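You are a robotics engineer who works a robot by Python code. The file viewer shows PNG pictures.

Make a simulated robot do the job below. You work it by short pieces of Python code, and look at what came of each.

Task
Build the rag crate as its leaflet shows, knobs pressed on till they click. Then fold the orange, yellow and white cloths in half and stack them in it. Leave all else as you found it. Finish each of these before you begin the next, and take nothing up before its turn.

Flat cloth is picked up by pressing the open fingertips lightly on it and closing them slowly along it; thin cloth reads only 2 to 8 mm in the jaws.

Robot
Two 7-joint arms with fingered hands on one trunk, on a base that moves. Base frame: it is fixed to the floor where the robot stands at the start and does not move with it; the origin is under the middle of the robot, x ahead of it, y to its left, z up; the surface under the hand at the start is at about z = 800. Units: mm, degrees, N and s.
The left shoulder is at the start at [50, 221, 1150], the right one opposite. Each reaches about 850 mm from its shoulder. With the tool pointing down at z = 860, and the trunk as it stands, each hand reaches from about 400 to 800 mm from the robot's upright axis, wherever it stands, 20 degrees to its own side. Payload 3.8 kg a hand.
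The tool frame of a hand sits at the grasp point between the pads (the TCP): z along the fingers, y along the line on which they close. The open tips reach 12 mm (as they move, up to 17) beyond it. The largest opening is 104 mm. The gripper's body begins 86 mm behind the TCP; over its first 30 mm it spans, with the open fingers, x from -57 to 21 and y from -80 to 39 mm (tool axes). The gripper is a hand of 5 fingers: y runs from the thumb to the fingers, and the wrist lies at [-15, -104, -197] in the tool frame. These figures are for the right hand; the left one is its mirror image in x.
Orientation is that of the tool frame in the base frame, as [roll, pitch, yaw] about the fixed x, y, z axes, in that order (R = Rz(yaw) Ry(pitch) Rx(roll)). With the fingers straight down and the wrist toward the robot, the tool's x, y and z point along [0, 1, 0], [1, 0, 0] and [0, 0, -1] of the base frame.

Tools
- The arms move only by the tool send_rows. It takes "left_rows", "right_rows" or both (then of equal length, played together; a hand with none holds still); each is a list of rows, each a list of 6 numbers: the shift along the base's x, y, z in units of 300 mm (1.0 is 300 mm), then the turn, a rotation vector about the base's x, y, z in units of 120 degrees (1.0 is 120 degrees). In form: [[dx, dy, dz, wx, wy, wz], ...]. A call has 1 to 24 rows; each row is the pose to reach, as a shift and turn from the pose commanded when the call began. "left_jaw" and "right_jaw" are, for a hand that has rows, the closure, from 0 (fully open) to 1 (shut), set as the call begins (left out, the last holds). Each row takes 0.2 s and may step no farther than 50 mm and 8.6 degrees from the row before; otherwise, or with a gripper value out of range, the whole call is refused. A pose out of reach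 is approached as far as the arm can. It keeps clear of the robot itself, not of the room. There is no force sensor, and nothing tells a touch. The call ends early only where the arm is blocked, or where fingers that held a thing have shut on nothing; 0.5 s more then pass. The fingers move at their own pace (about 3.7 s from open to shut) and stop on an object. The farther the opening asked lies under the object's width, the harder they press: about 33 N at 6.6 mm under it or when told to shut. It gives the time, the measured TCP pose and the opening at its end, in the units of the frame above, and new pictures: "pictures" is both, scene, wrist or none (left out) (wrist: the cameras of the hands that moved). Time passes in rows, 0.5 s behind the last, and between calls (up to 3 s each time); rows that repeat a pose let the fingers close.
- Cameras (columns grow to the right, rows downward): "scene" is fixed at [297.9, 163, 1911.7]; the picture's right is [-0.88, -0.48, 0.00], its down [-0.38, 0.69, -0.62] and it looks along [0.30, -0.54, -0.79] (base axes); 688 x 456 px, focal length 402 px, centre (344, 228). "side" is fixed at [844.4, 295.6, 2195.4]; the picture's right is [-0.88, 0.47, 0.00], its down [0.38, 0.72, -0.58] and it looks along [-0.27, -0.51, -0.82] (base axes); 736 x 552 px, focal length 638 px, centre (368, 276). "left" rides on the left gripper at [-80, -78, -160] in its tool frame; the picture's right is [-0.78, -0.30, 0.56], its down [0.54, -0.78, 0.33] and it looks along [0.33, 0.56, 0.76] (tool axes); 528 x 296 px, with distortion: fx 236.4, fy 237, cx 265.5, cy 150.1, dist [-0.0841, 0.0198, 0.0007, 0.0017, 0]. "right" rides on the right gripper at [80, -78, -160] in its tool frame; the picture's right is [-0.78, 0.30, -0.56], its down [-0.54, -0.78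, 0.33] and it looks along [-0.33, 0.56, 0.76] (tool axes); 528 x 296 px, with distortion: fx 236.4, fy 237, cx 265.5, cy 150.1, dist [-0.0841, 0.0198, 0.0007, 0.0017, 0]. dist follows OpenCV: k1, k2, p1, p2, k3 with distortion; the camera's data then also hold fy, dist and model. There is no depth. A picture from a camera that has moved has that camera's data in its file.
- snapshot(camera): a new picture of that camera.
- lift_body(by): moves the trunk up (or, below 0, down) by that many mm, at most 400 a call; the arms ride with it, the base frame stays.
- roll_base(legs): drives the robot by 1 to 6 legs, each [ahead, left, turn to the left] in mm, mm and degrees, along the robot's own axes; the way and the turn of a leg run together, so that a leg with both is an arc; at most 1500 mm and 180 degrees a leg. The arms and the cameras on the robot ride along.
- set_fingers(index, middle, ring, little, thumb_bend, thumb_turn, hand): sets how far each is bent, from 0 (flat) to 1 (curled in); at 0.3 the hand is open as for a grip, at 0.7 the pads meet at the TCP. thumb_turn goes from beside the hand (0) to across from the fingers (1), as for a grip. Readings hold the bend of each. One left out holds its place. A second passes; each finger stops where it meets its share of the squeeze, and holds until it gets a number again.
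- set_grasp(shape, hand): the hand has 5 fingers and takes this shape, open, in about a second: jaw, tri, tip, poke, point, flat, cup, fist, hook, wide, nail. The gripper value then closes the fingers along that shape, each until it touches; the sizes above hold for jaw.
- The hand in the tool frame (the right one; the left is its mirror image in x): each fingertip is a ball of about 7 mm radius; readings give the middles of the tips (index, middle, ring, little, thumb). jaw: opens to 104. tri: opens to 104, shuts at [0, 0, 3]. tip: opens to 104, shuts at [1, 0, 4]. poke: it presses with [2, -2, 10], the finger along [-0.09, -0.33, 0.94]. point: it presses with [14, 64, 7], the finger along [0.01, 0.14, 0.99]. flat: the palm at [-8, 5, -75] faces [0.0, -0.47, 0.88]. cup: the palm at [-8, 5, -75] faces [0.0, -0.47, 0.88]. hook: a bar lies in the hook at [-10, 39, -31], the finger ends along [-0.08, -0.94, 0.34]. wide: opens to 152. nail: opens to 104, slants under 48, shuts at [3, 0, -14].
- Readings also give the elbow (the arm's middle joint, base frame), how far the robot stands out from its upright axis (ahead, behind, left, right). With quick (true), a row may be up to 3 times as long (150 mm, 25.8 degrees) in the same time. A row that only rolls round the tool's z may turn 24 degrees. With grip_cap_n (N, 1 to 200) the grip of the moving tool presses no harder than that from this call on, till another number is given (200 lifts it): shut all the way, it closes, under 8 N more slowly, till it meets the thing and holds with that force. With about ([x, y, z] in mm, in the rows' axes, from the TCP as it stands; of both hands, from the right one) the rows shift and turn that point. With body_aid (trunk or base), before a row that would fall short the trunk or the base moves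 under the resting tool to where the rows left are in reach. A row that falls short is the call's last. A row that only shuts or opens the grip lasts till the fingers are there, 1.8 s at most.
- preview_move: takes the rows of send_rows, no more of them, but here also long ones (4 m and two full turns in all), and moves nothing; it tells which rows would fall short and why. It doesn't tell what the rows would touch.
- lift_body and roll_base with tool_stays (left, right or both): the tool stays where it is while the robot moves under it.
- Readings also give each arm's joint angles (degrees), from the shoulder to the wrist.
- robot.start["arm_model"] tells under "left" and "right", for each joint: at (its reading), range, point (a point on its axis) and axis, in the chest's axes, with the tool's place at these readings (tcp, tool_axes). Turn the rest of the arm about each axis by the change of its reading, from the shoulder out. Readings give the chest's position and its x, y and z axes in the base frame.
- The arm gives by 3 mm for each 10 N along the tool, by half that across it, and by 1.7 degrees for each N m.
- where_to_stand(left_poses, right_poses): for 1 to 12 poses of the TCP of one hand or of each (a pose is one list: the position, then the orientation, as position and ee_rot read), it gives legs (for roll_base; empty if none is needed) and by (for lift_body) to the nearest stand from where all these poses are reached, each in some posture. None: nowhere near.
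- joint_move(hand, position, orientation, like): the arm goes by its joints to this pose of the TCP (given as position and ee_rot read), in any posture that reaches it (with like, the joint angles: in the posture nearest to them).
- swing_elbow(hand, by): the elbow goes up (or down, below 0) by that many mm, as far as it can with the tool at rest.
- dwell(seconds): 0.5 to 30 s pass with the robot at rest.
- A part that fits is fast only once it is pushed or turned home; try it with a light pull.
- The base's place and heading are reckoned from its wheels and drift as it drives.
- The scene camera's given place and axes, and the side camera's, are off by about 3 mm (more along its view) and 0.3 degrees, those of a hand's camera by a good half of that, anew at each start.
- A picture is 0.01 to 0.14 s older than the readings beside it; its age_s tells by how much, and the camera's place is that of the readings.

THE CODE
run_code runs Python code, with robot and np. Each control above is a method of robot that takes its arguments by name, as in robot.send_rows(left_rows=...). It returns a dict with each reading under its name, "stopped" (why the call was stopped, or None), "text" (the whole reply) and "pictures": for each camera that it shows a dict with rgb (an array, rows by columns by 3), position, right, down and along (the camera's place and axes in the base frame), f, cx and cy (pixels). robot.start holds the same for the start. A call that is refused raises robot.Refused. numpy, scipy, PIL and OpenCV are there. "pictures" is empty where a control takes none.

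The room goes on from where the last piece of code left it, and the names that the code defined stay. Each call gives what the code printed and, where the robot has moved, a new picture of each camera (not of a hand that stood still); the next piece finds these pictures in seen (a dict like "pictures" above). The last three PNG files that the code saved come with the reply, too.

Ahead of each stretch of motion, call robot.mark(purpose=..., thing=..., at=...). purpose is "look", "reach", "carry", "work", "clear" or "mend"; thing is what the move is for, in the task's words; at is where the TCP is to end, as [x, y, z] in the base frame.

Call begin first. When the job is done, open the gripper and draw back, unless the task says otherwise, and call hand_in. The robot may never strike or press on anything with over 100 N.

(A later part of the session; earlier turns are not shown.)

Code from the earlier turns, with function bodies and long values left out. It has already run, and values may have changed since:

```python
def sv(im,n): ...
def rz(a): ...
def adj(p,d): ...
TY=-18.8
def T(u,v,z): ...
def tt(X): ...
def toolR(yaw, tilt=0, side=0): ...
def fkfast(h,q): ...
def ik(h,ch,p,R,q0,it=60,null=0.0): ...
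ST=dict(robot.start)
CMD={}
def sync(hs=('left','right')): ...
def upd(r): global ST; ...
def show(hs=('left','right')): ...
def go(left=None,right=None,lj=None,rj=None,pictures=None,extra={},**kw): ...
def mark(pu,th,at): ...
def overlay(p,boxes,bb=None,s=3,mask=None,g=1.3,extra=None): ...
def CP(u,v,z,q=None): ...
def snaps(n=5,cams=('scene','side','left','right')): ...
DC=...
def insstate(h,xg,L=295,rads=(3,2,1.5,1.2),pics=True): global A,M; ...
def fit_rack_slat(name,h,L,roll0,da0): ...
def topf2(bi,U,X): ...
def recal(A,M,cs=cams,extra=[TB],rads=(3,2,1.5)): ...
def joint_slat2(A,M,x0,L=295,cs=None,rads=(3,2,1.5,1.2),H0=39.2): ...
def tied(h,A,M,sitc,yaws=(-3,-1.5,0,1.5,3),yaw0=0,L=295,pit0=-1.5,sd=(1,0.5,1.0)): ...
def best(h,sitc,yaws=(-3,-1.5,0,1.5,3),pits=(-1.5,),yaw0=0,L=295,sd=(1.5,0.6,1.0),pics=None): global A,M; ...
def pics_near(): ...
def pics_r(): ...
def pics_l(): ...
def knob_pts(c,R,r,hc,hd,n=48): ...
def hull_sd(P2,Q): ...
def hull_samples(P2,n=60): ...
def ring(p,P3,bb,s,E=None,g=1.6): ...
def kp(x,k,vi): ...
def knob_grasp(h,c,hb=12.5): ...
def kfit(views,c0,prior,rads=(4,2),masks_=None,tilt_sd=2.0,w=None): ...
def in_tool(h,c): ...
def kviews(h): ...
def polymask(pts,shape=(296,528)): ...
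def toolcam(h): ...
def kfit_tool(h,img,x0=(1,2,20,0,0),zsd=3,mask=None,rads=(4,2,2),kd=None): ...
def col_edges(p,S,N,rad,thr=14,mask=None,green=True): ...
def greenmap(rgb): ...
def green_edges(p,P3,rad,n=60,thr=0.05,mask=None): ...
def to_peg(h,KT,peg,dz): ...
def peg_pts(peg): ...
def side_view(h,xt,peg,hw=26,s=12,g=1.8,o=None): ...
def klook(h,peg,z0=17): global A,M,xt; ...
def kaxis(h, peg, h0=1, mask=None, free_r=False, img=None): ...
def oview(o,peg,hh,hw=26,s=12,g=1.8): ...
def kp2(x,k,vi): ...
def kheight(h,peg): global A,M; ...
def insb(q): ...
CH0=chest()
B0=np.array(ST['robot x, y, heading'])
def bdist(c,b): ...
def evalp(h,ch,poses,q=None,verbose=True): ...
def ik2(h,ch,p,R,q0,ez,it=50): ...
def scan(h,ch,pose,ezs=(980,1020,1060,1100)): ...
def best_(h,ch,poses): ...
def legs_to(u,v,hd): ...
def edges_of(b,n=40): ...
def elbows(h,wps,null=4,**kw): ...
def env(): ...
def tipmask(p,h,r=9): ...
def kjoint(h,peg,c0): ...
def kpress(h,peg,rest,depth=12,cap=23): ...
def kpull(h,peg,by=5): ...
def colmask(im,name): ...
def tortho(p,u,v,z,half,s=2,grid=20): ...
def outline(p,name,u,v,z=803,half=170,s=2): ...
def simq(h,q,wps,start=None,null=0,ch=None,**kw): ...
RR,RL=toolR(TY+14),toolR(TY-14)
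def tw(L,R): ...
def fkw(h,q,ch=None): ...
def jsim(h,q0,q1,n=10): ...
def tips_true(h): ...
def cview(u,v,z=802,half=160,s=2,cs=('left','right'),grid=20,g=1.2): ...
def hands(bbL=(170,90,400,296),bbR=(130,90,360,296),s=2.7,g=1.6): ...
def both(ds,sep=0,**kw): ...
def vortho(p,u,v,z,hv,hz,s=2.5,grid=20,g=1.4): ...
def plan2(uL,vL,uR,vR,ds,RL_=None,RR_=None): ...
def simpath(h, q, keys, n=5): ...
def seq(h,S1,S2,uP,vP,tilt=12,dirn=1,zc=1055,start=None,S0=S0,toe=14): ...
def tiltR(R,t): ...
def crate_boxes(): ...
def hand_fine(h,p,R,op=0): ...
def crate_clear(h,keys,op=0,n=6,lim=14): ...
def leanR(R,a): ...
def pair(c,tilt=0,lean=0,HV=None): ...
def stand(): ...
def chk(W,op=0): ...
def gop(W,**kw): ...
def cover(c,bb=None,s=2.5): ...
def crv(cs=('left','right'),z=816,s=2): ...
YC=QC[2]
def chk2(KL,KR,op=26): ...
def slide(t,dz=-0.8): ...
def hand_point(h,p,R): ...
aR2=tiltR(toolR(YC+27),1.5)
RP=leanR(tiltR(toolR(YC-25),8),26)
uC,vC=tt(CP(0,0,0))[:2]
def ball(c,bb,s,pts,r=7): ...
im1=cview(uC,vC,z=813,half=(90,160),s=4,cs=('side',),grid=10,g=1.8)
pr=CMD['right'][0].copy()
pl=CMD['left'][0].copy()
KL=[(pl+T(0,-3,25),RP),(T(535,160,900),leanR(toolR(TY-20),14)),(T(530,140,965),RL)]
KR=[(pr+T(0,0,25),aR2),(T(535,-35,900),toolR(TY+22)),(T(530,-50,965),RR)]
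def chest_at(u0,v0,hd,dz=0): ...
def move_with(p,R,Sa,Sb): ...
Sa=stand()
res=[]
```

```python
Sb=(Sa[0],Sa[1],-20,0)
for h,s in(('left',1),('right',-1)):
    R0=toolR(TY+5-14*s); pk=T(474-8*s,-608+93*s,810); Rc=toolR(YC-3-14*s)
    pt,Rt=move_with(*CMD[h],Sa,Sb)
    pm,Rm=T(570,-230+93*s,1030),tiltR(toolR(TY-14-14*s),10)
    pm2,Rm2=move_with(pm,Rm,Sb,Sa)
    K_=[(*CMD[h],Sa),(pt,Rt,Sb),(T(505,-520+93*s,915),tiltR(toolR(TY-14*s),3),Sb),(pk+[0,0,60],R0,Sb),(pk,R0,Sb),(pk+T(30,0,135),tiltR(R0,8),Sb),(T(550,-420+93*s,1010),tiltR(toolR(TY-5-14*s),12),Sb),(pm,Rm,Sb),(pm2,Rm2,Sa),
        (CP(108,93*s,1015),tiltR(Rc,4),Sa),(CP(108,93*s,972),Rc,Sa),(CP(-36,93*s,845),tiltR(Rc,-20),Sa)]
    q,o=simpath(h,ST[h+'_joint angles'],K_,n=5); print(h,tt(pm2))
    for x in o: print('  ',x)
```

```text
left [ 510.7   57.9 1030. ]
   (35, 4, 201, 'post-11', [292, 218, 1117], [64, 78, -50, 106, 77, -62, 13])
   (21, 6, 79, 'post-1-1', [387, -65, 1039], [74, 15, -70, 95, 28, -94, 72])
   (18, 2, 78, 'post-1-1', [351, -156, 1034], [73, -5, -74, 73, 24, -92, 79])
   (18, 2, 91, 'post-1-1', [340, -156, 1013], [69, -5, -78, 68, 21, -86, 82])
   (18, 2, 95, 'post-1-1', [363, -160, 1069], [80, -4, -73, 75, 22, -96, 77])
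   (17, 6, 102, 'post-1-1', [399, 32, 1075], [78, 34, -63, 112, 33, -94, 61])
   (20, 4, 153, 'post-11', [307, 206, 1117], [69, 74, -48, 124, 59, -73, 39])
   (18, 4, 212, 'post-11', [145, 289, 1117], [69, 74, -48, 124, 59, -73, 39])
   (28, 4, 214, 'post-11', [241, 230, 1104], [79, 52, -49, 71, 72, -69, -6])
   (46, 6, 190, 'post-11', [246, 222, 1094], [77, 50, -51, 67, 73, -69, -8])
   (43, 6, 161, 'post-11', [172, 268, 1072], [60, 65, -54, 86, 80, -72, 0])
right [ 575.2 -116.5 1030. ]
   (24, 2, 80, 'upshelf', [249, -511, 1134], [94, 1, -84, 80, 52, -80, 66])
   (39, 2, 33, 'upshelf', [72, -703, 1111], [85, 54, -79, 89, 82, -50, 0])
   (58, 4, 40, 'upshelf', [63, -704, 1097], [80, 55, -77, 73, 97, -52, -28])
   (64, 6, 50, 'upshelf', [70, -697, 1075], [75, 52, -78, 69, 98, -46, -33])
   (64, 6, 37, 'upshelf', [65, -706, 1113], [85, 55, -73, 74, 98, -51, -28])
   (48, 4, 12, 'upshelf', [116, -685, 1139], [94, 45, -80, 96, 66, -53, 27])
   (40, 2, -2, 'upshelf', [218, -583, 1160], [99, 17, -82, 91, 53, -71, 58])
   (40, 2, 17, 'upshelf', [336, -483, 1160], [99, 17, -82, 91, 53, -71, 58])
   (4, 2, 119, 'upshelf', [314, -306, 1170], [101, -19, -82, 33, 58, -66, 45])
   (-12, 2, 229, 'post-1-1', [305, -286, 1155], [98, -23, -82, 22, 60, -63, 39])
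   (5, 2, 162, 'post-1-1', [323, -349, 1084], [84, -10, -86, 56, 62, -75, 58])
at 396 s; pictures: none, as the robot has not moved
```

```python
def swing(h,q,dz,St):
    ch=chest_at(*St); q=np.array(q,float); t0,R0,P,Ax=fkfast(h,q); p=ch[1]@t0+ch[0]; R=ch[1]@R0; z0=(ch[1]@P[3]+ch[0])[2]
    for k in range(200):
        t,Rt,P,Ax=fkfast(h,q); z=(ch[1]@P[3]+ch[0])[2]
        if abs(z-z0-dz)<1.5: break
        J=np.r_[np.cross(Ax,t-P).T,300*Ax.T]; nv=np.linalg.svd(J)[2][-1]
        z2=(ch[1]@fkfast(h,q+nv*.5)[2][3]+ch[0])[2]; q=q+nv*np.sign((z2-z)*(z0+dz-z))*.6; q=ik(h,ch,p,R,q,it=5)[0]
    return q
def simY(dz,Sc,mid,verbose=False):
  for h,s in(('left',1),('right',-1)):
    R0=toolR(TY+5-14*s); pk=T(474-8*s,-608+93*s,810); Rc=toolR(YC-3-14*s)
    pt,Rt=move_with(*CMD[h],Sa,Sb)
    pm,Rm=T(mid[0],mid[1],mid[2])+rz(TY+mid[3])@np.array([0,93*s,0]),tiltR(toolR(TY+mid[3]-14*s),10)
    pm2,Rm2=move_with(pm,Rm,Sb,Sc)
    K_=[(*CMD[h],Sa),(pt,Rt,Sb),(T(505,-520+93*s,915),tiltR(toolR(TY-14*s),3),Sb),(pk+[0,0,60],R0,Sb),(pk,R0,Sb),(pk+T(25,10,135),tiltR(R0,8),Sb),(pm,Rm,Sb),(pm2,Rm2,Sc),
        (T(555,-225+93*s,1030),tiltR(toolR(TY-14*s),10),Sc),(CP(20,-60+93*s,1040),tiltR(Rc,10),Sc),(CP(108,93*s,1020),tiltR(Rc,4),Sc),(CP(108,93*s,975),Rc,Sc),(CP(-36,93*s,845),tiltR(Rc,-20),Sc)]
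    q0=ST[h+'_joint angles']
    if h=='right' and dz: q0=swing(h,q0,dz,Sa)
    q,o=simpath(h,q0,K_,n=5); print(h,np.round(tt(pm2)),[x[:3] for x in o],o[-1][4:])
for dz,Sc,mid in((0,(15,-200,4,0),(470,-520,950,-12)),(-60,(15,-200,4,0),(470,-520,950,-12)),(0,(10,-170,3,0),(470,-540,950,-10))):
    print(dz,Sc,mid); simY(dz,Sc,mid)
```

```text
0 (15, -200, 4, 0) (470, -520, 950, -12)
left [ 557. -204.  950.] [(35, 4, 201), (21, 6, 79), (18, 2, 78), (18, 2, 91), (18, 6, 93), (18, 6, 92), (22, 6, 102), (24, 6, 162), (29, 4, 194), (42, 4, 216), (45, 6, 190), (42, 6, 158)] ([174, 276, 1066], [61, 61, -55, 88, 78, -73, 2])
right [ 596. -386.  950.] [(24, 2, 80), (39, 2, 33), (58, 4, 40), (64, 6, 50), (64, 6, 36), (33, 4, 26), (30, 4, 25), (22, 4, 6), (25, 4, 8), (18, 2, 146), (16, 2, 211), (18, 2, 159)] ([359, -367, 1070], [81, -1, -83, 69, 58, -79, 64])
-60 (15, -200, 4, 0) (470, -520, 950, -12)
left [ 557. -204.  950.] [(35, 4, 201), (21, 6, 79), (18, 2, 78), (18, 2, 91), (18, 6, 93), (18, 6, 92), (22, 6, 102), (24, 6, 162), (29, 4, 194), (42, 4, 216), (45, 6, 190), (42, 6, 158)] ([174, 276, 1066], [61, 61, -55, 88, 78, -73, 2])
right [ 596. -386.  950.] [(21, 2, 127), (31, 6, 75), (54, 6, 75), (56, 6, 79), (55, 6, 67), (33, 4, 59), (30, 4, 58), (22, 4, 67), (20, 6, 76), (15, 2, 180), (14, 2, 216), (16, 2, 139)] ([340, -356, 1026], [71, -3, -69, 69, 43, -87, 58])
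0 (10, -170, 3, 0) (470, -540, 950, -10)
left [ 556. -202.  950.] [(35, 4, 201), (21, 6, 79), (18, 2, 78), (18, 2, 91), (18, 6, 93), (18, 6, 93), (20, 6, 99), (23, 6, 157), (30, 4, 182), (40, 4, 215), (45, 6, 189), (42, 6, 156)] ([180, 300, 1063], [61, 60, -55, 91, 76, -73, 7])
right [ 598. -384.  950.] [(24, 2, 80), (39, 2, 33), (58, 4, 40), (64, 6, 50), (64, 6, 36), (37, 4, 26), (34, 4, 25), (23, 4, 6), (25, 4, 12), (22, 2, 150), (21, 2, 223), (23, 2, 158)] ([353, -365, 1069], [81, 4, -83, 74, 59, -79, 63])
at 396 s; pictures: none, as the robot has not moved
```

```python
mark('reach','yellow cloth',T(482,-701,865))
r=upd(robot.swing_elbow(hand='right',by=-55)); print(r['stopped'])
r=upd(robot.set_grasp(shape='tri',hand='left')); print(r['stopped'])
r=upd(robot.roll_base(legs=[[0,0,-20]])); sync(); print(r['stopped']); show()
Sb=stand()
YY=TY+5
RLy,RRy=toolR(YY-14),toolR(YY+14)
KL=[(T(505,-427,915),tiltR(toolR(TY-14),3)),(T(470,-515,868),RLy)]
KR=[(T(505,-613,915),tiltR(toolR(TY+14),3)),(T(486,-701,868),RRy)]
chk2(KL,KR,op=30)
A=snaps(5)
sv(cview(540,-608,half=(120,170),s=2,cs=('side','scene'),g=1.3),'b.png')
```

```text
None
None
None
left pos [ 563.9 -262.9  964. ] tab [618.5 -67.1 964. ] rot [180.0, 0.1, 36.9] w 96.4 q [64.0, 76.8, -49.8, 105.8, 76.9, -62.5, 13.2] elb [ 293.9  217.2 1115. ] cmd-meas [0. 0. 0.]
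right pos [ 443.3 -410.6  963.3] tab [ 552.  -245.8  963.3] rot [-179.9, -0.2, 65.1] w 29.8 q [82.6, -0.7, -70.8, 80.5, 39.0, -86.8, 58.4] elb [ 244.8 -498.8 1080.9] cmd-meas [0. 0. 0.]
t 399.8 base [-70.6, -193.3, -38.9] chest [-61.6, -200.4, 1154.1] [0.771, -0.6216, -0.1386] [-227.0, 229.0]
left [(21, 6, 79), (19, 2, 78)] ([351, -156, 1034], [73, -4, -74, 72, 24, -92, 79])
   {}
right [(32, 6, 69), (56, 6, 70)] ([68, -693, 1060], [68, 50, -56, 72, 86, -59, -28])
   {}
hands gap 12 hands gap 12
at 405 s; pictures: scene, right, left, side, b.png
```

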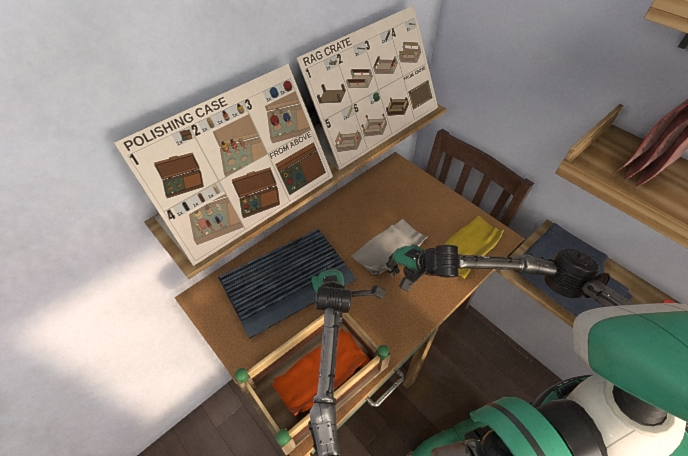

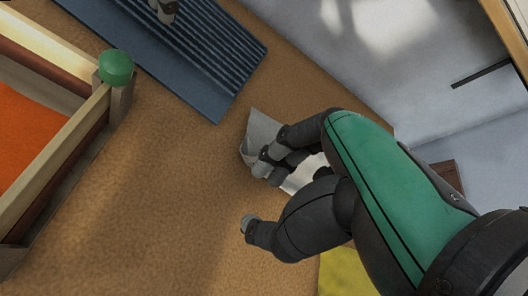

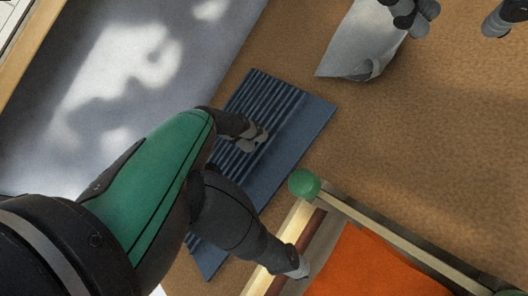

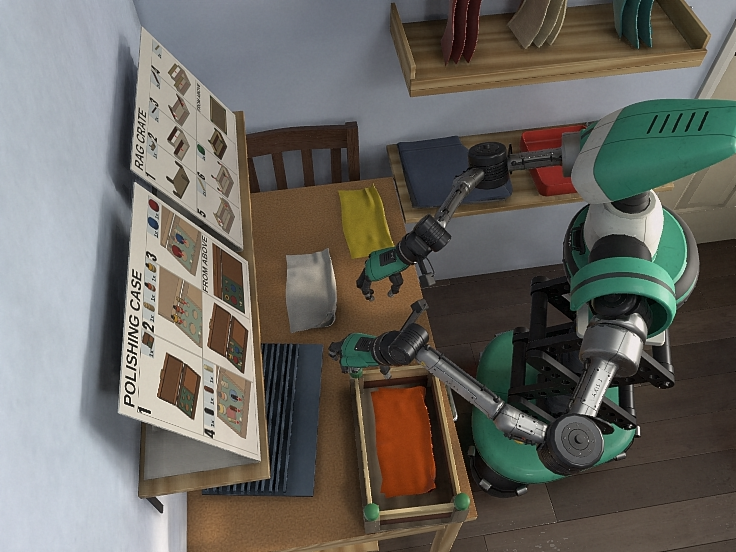

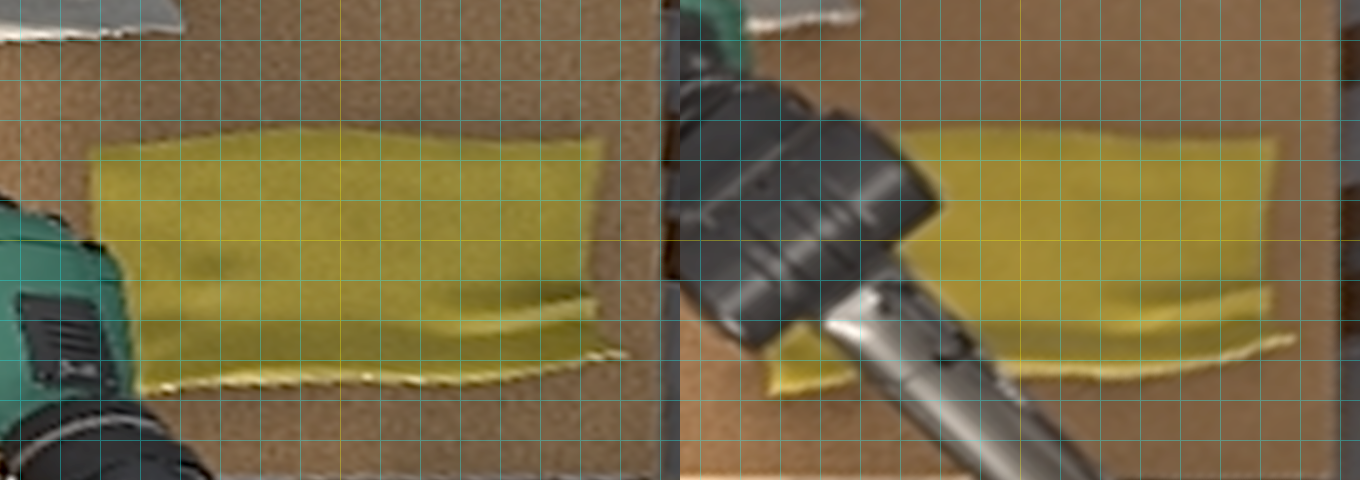

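```python
r=go(left=KL,right=KR,lj=1-30/104,step=36); show()
A=snaps(6)
sv(np.vstack([cview(495,-610,z=802,half=(40,150),s=4.4,cs=(c,),grid=10,g=1.4) for c in('left','right','side','scene')]),'a.png')
sv(np.hstack([overlay(A['left'],[],(228,0,528,296),2.3,g=1.4),overlay(A['right'],[],(0,0,300,296),2.3,g=1.4)]),'c.png')
for c in A: print(c,tt(adj(A[c],DC[c])['position']))
```

```text
left pos [ 277.9 -640.2  868.5] tab [ 469.4 -516.5  868.5] rot [-179.9, 0.1, 62.0] w 29.8 q [75.5, -4.3, -77.2, 71.7, 27.5, -90.3, 80.9] elb [ 355.2 -155.9 1046. ] cmd-meas [ 1.1  1.2 -0.5]
right pos [ 233.6 -821.2  868.6] tab [ 485.8 -702.1  868.6] rot [-180.0, 0.1, 90.4] w 29.8 q [66.4, 50.3, -54.1, 71.7, 85.0, -60.2, -28.8] elb [  68.3 -690.9 1057.1] cmd-meas [ 0.6  1.  -0.6]
t 411.7 base [-70.6, -193.4, -38.8] chest [-61.9, -200.9, 1155.1] [0.7717, -0.6208, -0.1379] [-227.0, 229.0]
scene [ 232.3  252.5 1910.5]
side [ 703.7  553.1 2197.9]
left [ 379.5 -583.9 1031.7]
right [ 383.3 -648.7 1025.9]
at 412 s; pictures: scene, right, left, side, a.png, c.png
```

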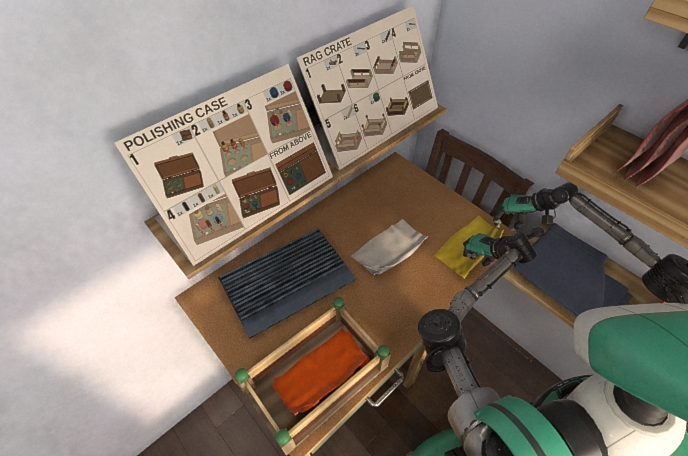

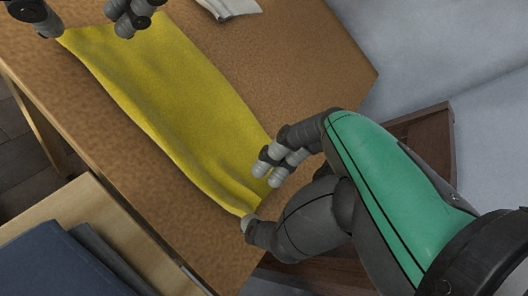

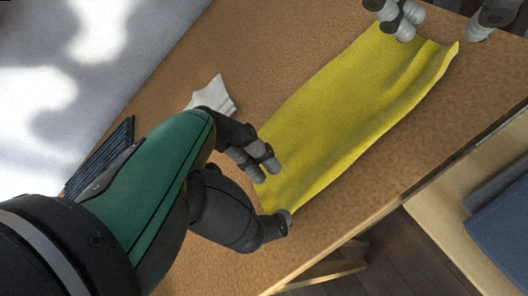

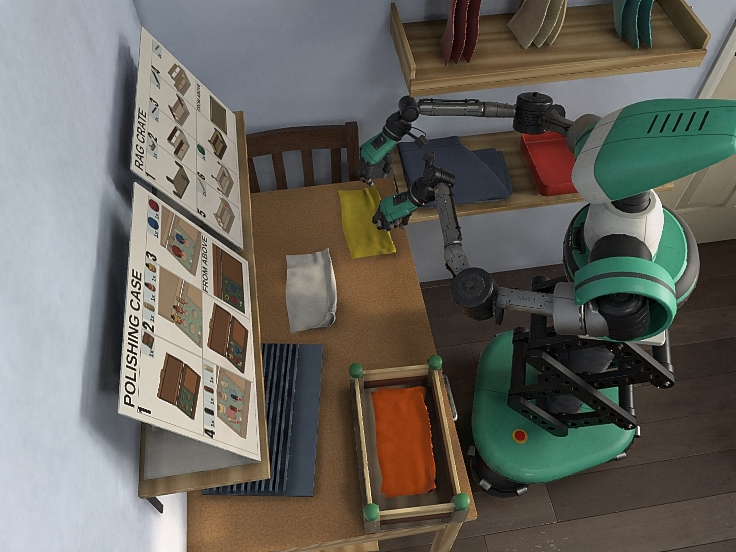

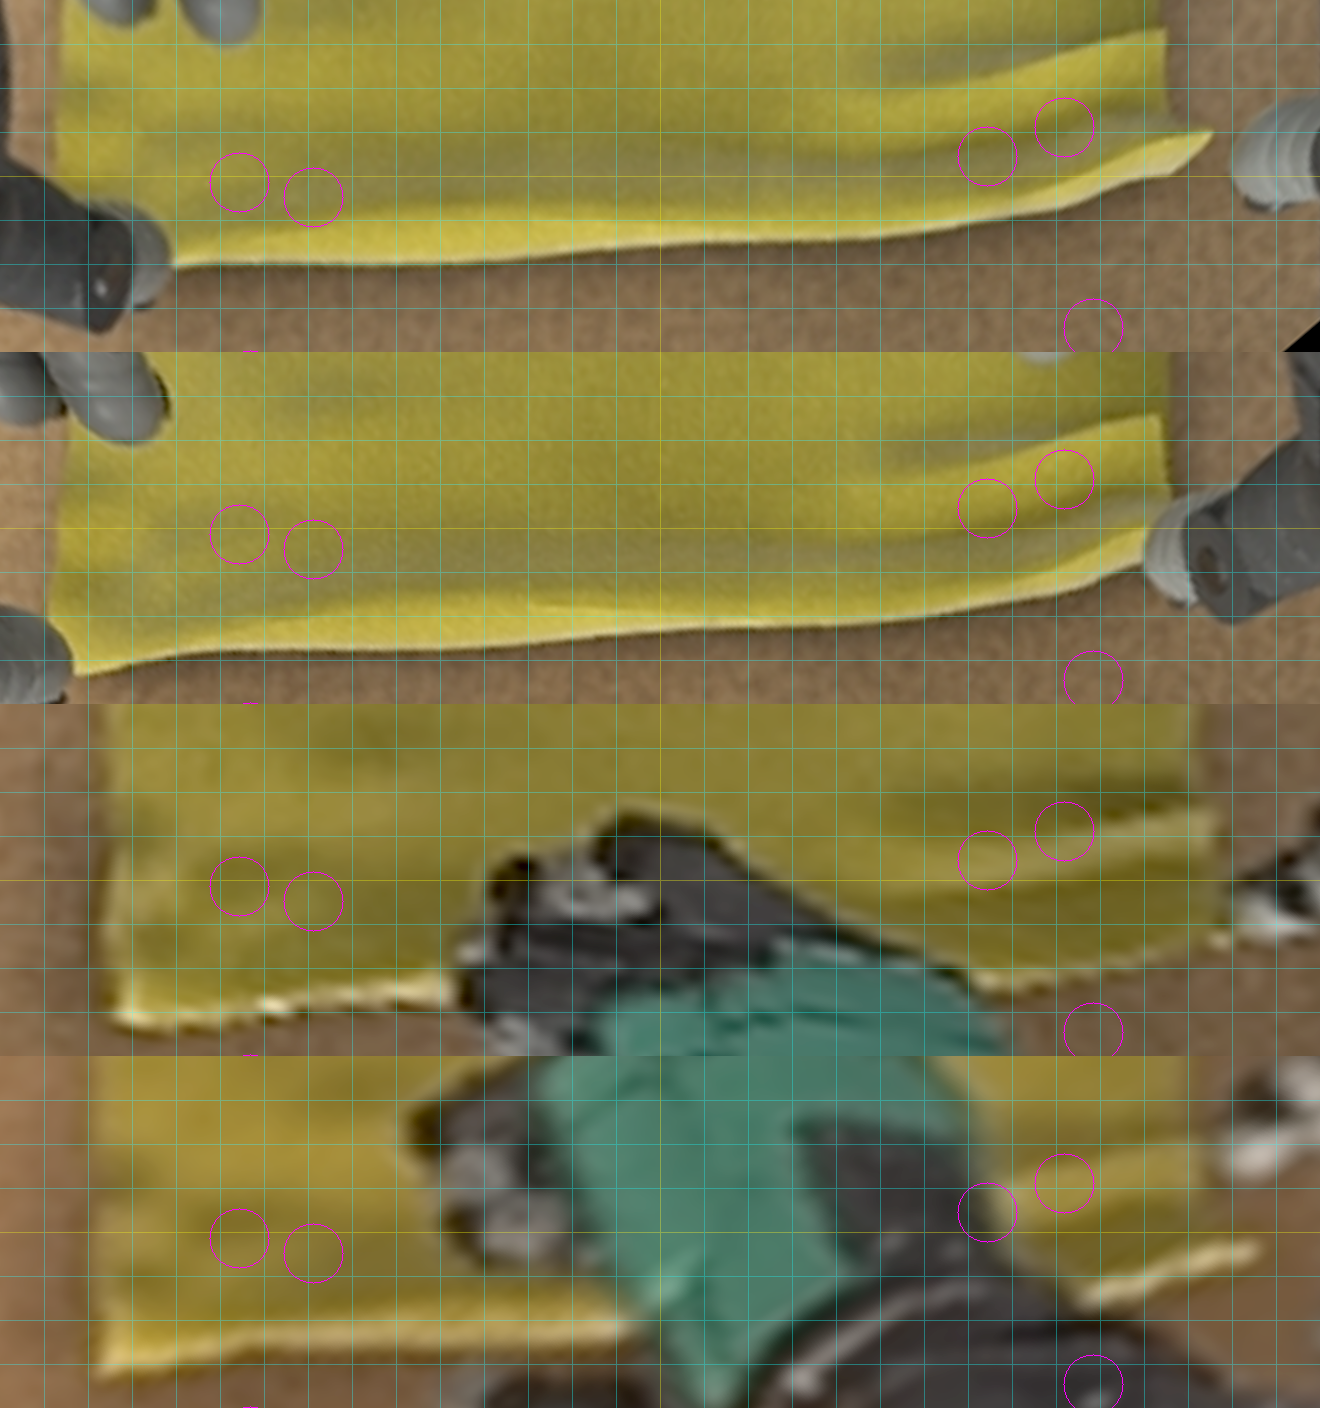

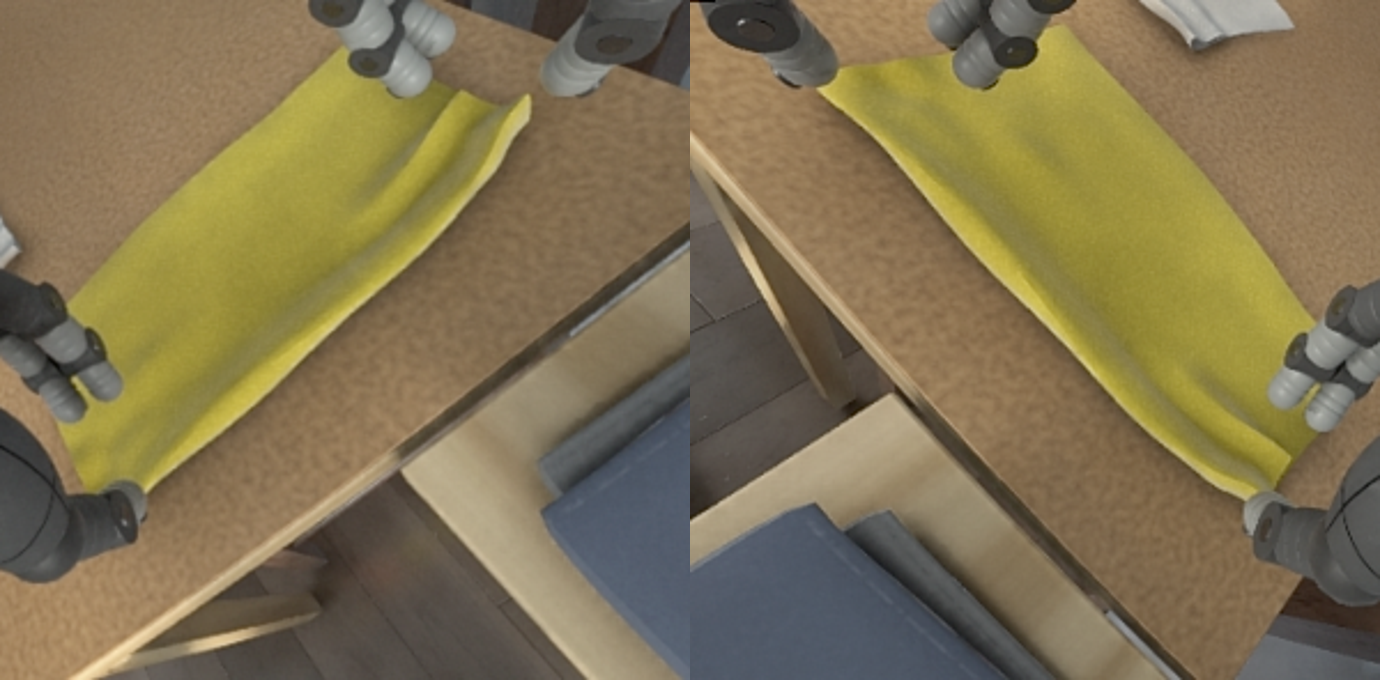

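```python
pL=T(474.5,-505,808.3); pR=T(483.5,-692.5,808.6)
mark('reach','yellow cloth',pR)
go(left=[(pL+[0,0,22],RLy),(pL,RLy)],right=[(pR+[0,0,22],RRy),(pR,RRy)],lj=1-26/104,rj=1-26/104,n=4)
show()
A=snaps(4)
sv(np.vstack([cview(520,-600,z=803,half=(80,155),s=4.2,cs=(c,),grid=10,g=1.4) for c in('left','right')]),'a.png')
sv(hands(),'c.png')
```

```text
left pos [ 286.2 -632.2  810.7] tab [ 474.7 -506.2  810.7] rot [179.8, 0.1, 62.4] w 25.6 q [75.8, -2.5, -86.9, 69.3, 30.6, -82.6, 87.1] elb [ 357.8 -147.6 1042. ] cmd-meas [ 0.2  1.2 -2.4]
right pos [ 234.5 -812.8  812. ] tab [ 483.9 -693.9  812. ] rot [179.8, 0.2, 90.4] w 26.6 q [61.2, 48.5, -54.9, 69.6, 84.3, -54.0, -31.3] elb [  66.5 -683.  1037.1] cmd-meas [ 0.   1.4 -3.4]
t 413.0 base [-70.6, -193.4, -38.8] chest [-62.5, -200.0, 1154.9] [0.7718, -0.6209, -0.1372] [-227.0, 229.0]
at 413 s; pictures: scene, right, left, side, a.png, c.png
```

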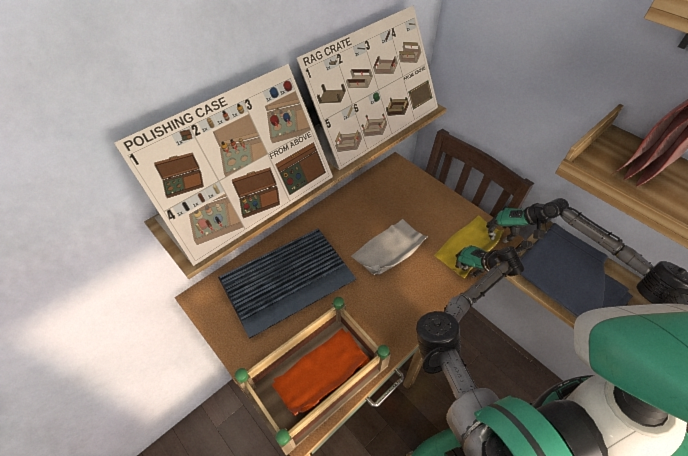

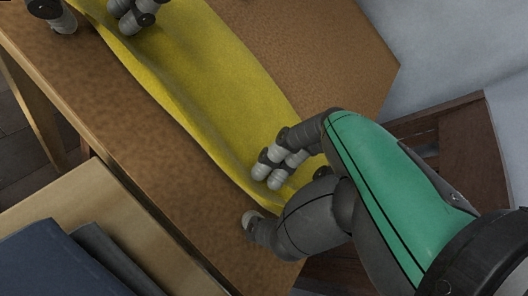

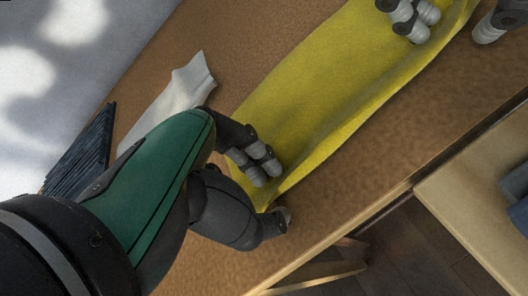

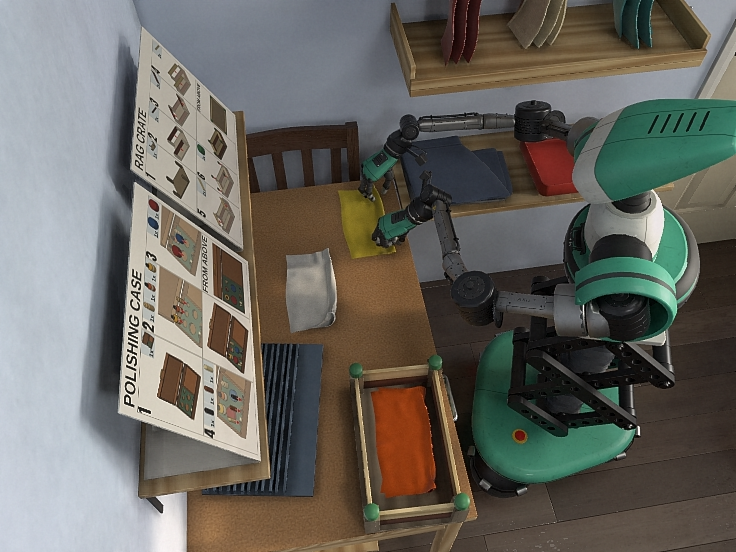

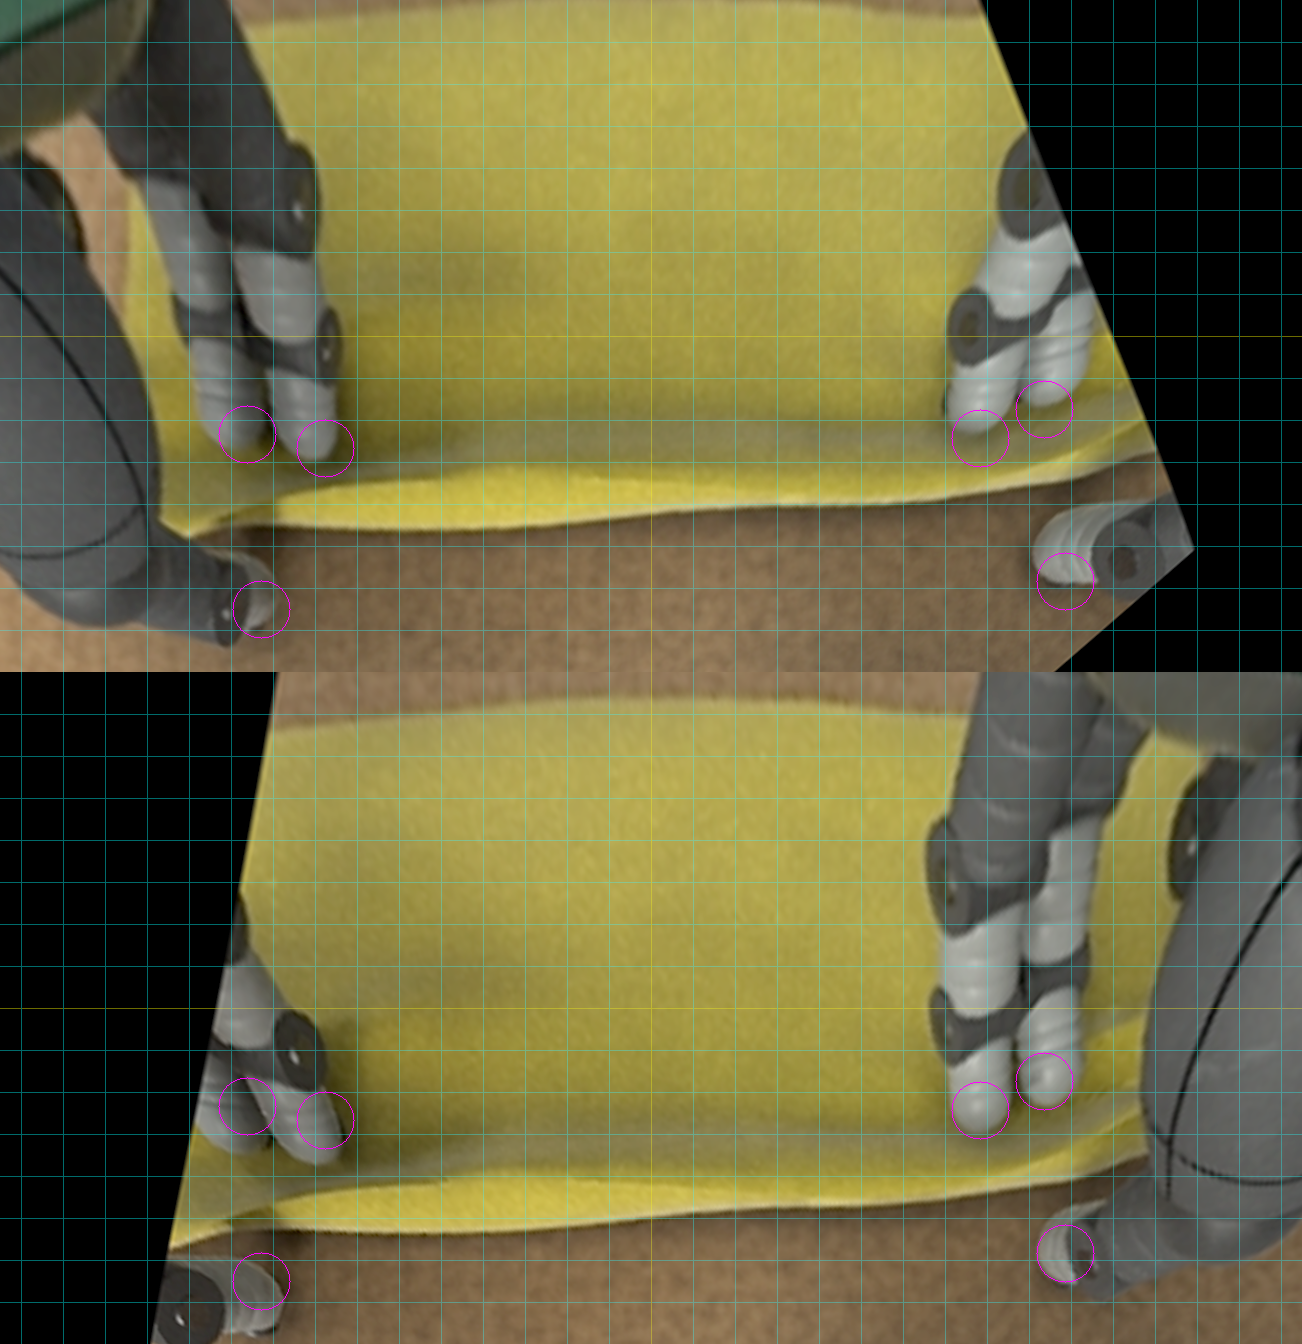

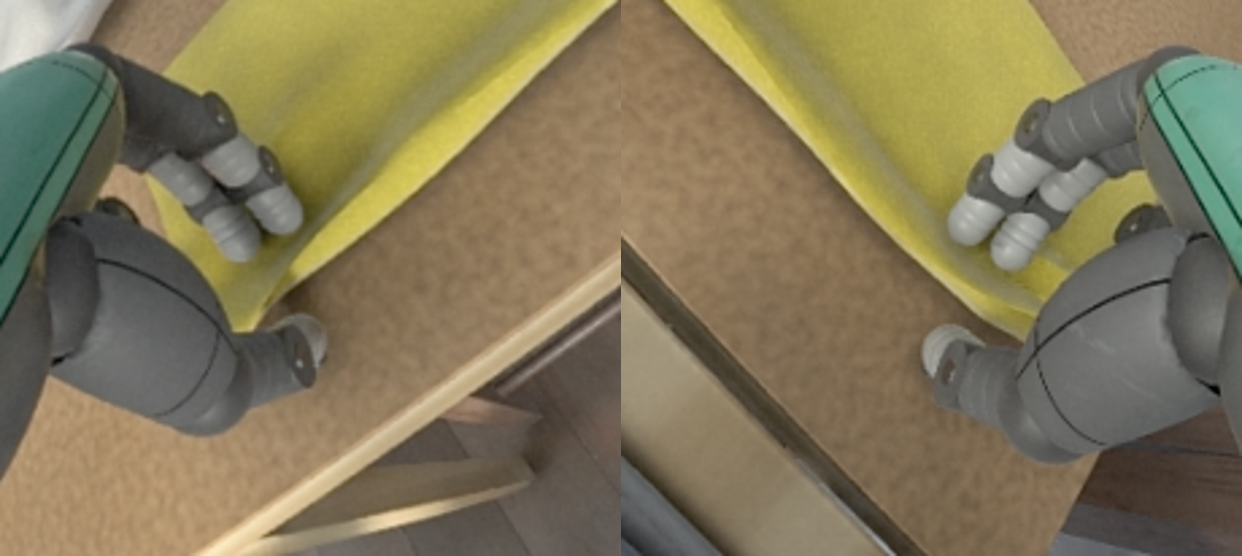

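```python
go(left=[(pL,RLy)],right=[(pR,RRy)],n=1,hold=3,ease=False,lj=1,rj=1,extra=dict(grip_cap_n=20))
show()
A=snaps(4)
sv(np.vstack([cview(520,-600,z=803,half=(80,155),s=4.2,cs=(c,),grid=10,g=1.4) for c in('left','right')]),'a.png')
sv(cview(540,-608,half=(120,170),s=2,cs=('side','scene'),g=1.3),'b.png')
sv(hands(),'c.png')
```

```text
left pos [ 285.5 -632.7  810.8] tab [ 474.2 -506.9  810.8] rot [179.8, 0.3, 62.5] w 0.0 q [75.7, -2.7, -86.8, 69.2, 30.6, -82.5, 87.2] elb [ 357.1 -148.8 1041. ] cmd-meas [ 0.9  1.7 -2.5]
right pos [ 236.6 -809.3  813.2] tab [ 484.8 -689.9  813.2] rot [179.7, 0.0, 90.6] w 0.0 q [61.2, 48.4, -54.9, 70.0, 84.3, -54.1, -30.9] elb [  67.6 -682.6 1037. ] cmd-meas [-2.1 -2.1 -4.6]
t 415.7 base [-70.6, -193.4, -38.8] chest [-62.2, -199.6, 1154.7] [0.7718, -0.6209, -0.1373] [-227.0, 229.0]
at 416 s; pictures: scene, right, left, side, a.png, b.png, c.png
```

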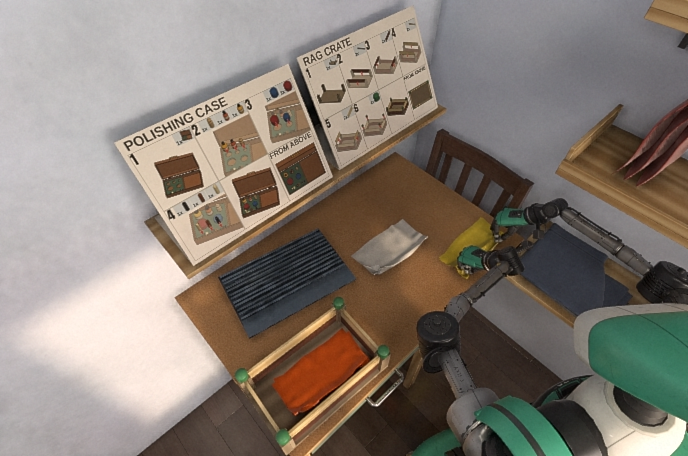

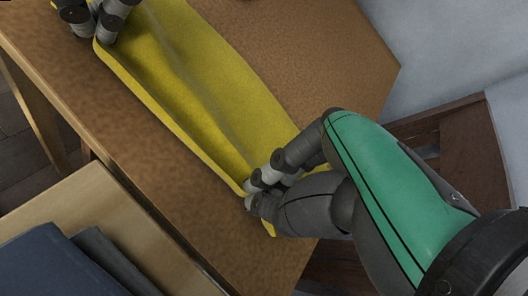

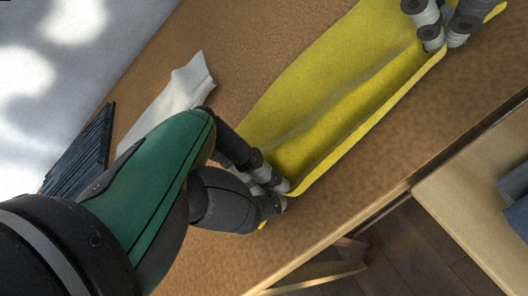

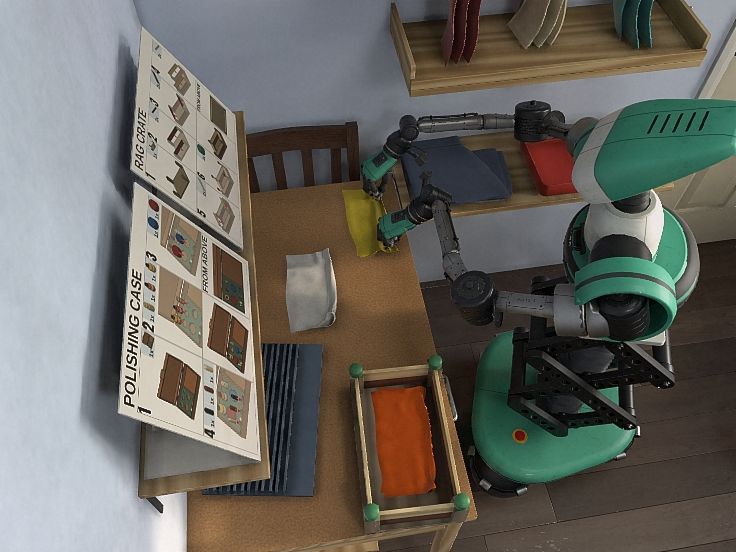

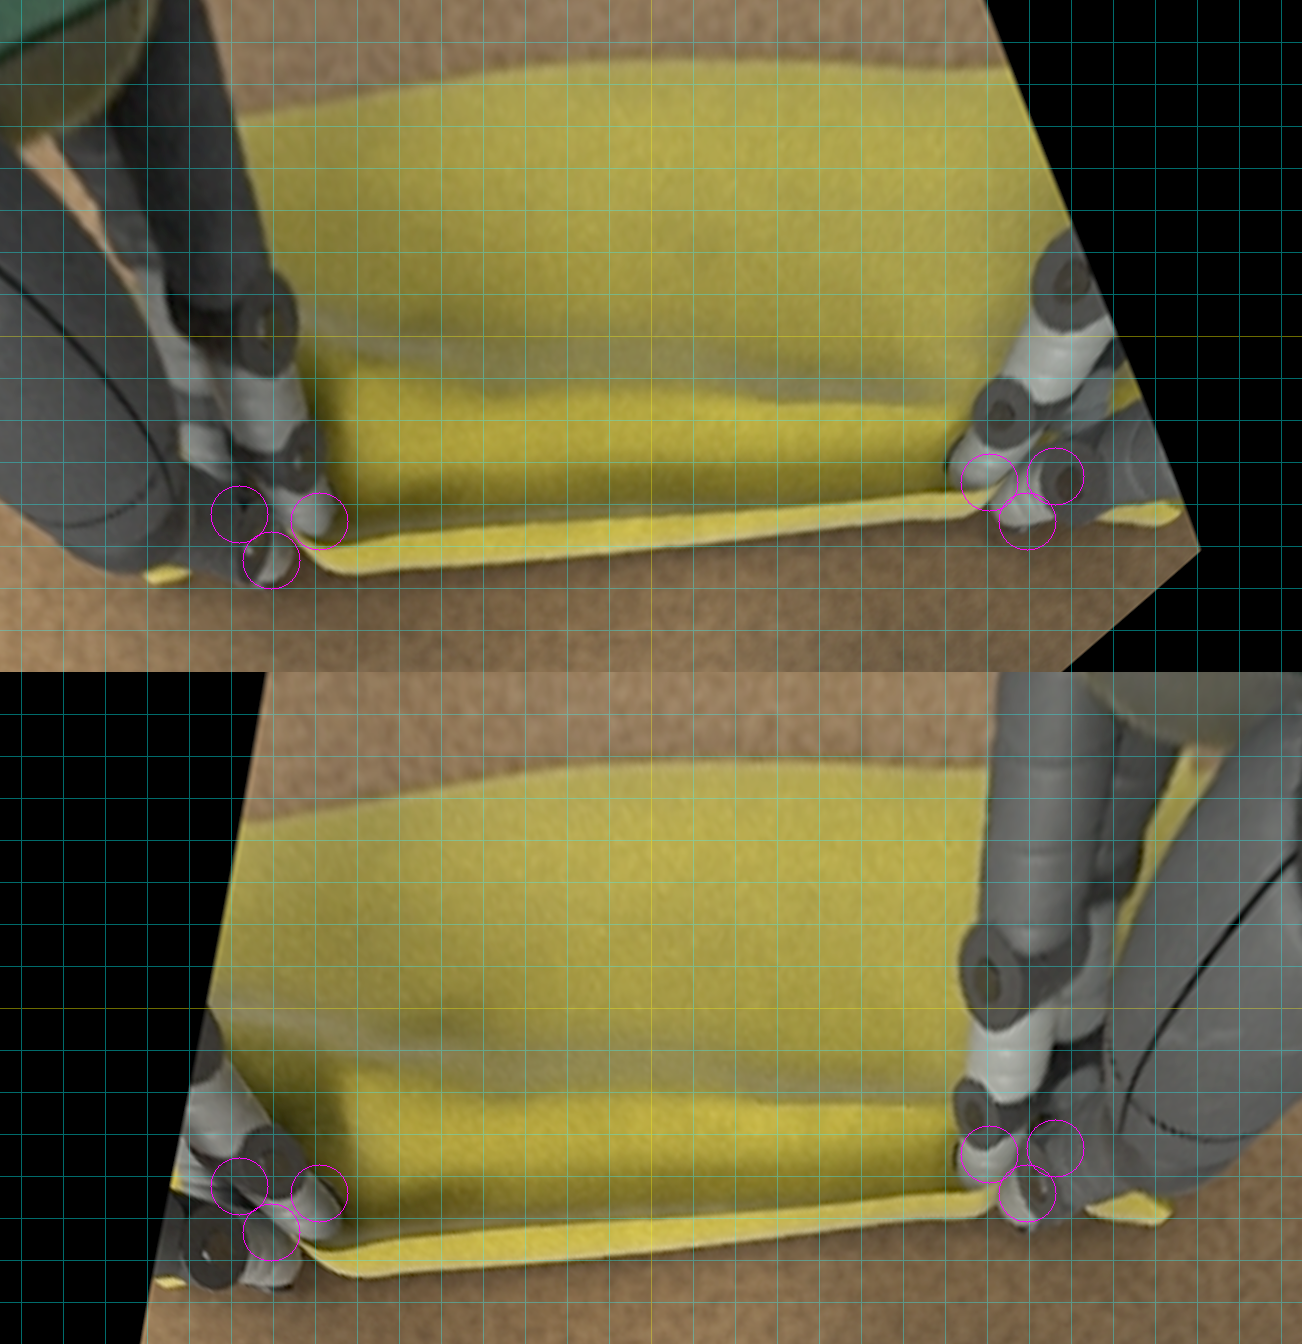

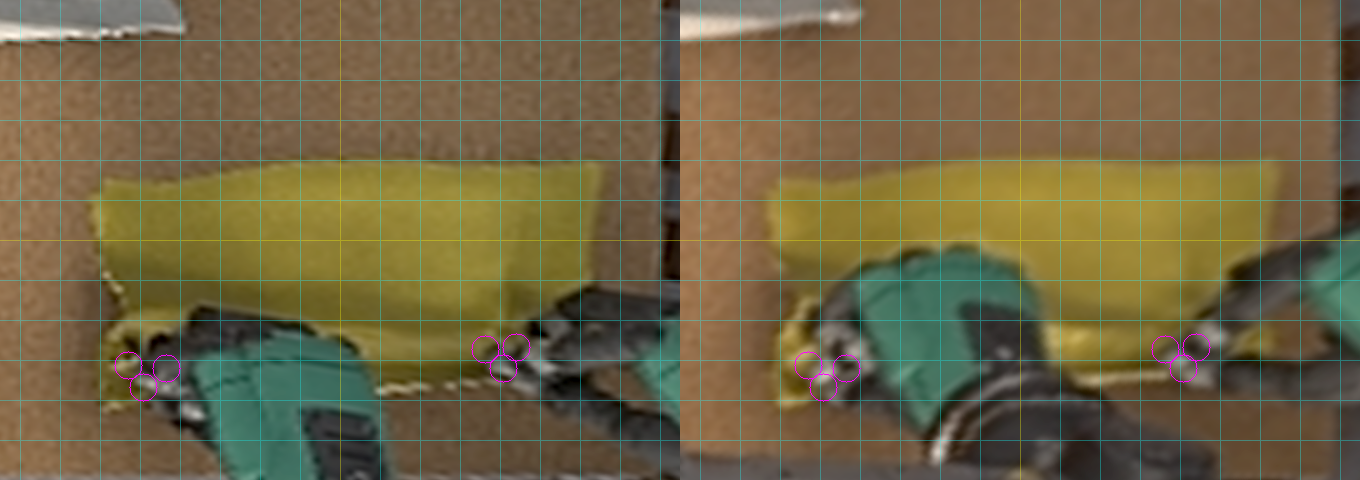

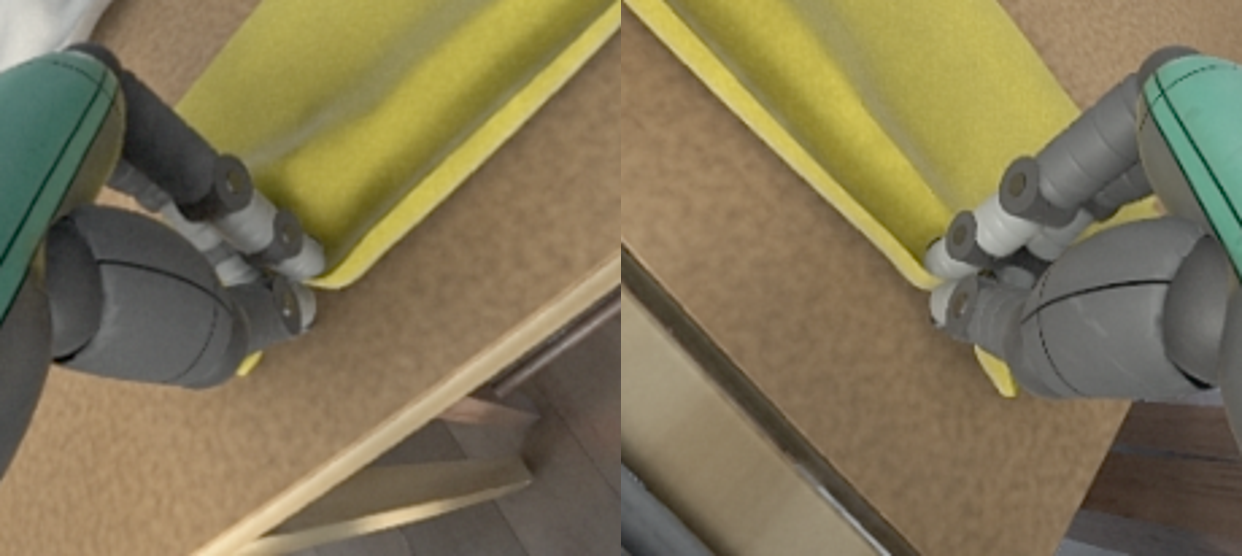

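```python
mark('carry','yellow cloth',CP(-40,-93,845))
go(left=[(pL+T(6,1,52),tiltR(RLy,2))],right=[(pR+T(6,0,52),tiltR(RRy,2))],n=3)
show()
A=snaps(3)
sv(cview(520,-600,half=(120,170),s=2,cs=('left','right')),'a.png')
sv(cview(540,-608,half=(120,170),s=2,cs=('side','scene'),g=1.3),'b.png')
sv(hands(),'c.png')
```

```text
left pos [ 291.4 -633.7  861.4] tab [ 480.1 -506.   861.4] rot [178.1, -0.2, 62.5] w 0.0 q [79.4, -1.5, -83.8, 73.5, 31.6, -87.8, 85.5] elb [ 366.7 -145.8 1060. ] cmd-meas [ 1.   1.7 -1.1]
right pos [ 240.5 -813.2  860.9] tab [ 489.7 -692.3  860.9] rot [178.1, 0.4, 90.5] w 0.0 q [65.1, 50.9, -54.8, 73.7, 85.3, -56.7, -28.1] elb [  64.2 -691.2 1053.9] cmd-meas [-0.3 -0.1 -0.3]
t 417.0 base [-70.6, -193.4, -38.8] chest [-61.9, -201.3, 1154.6] [0.7717, -0.6208, -0.1385] [-227.0, 229.0]
at 417 s; pictures: scene, right, left, side, a.png, b.png, c.png
```

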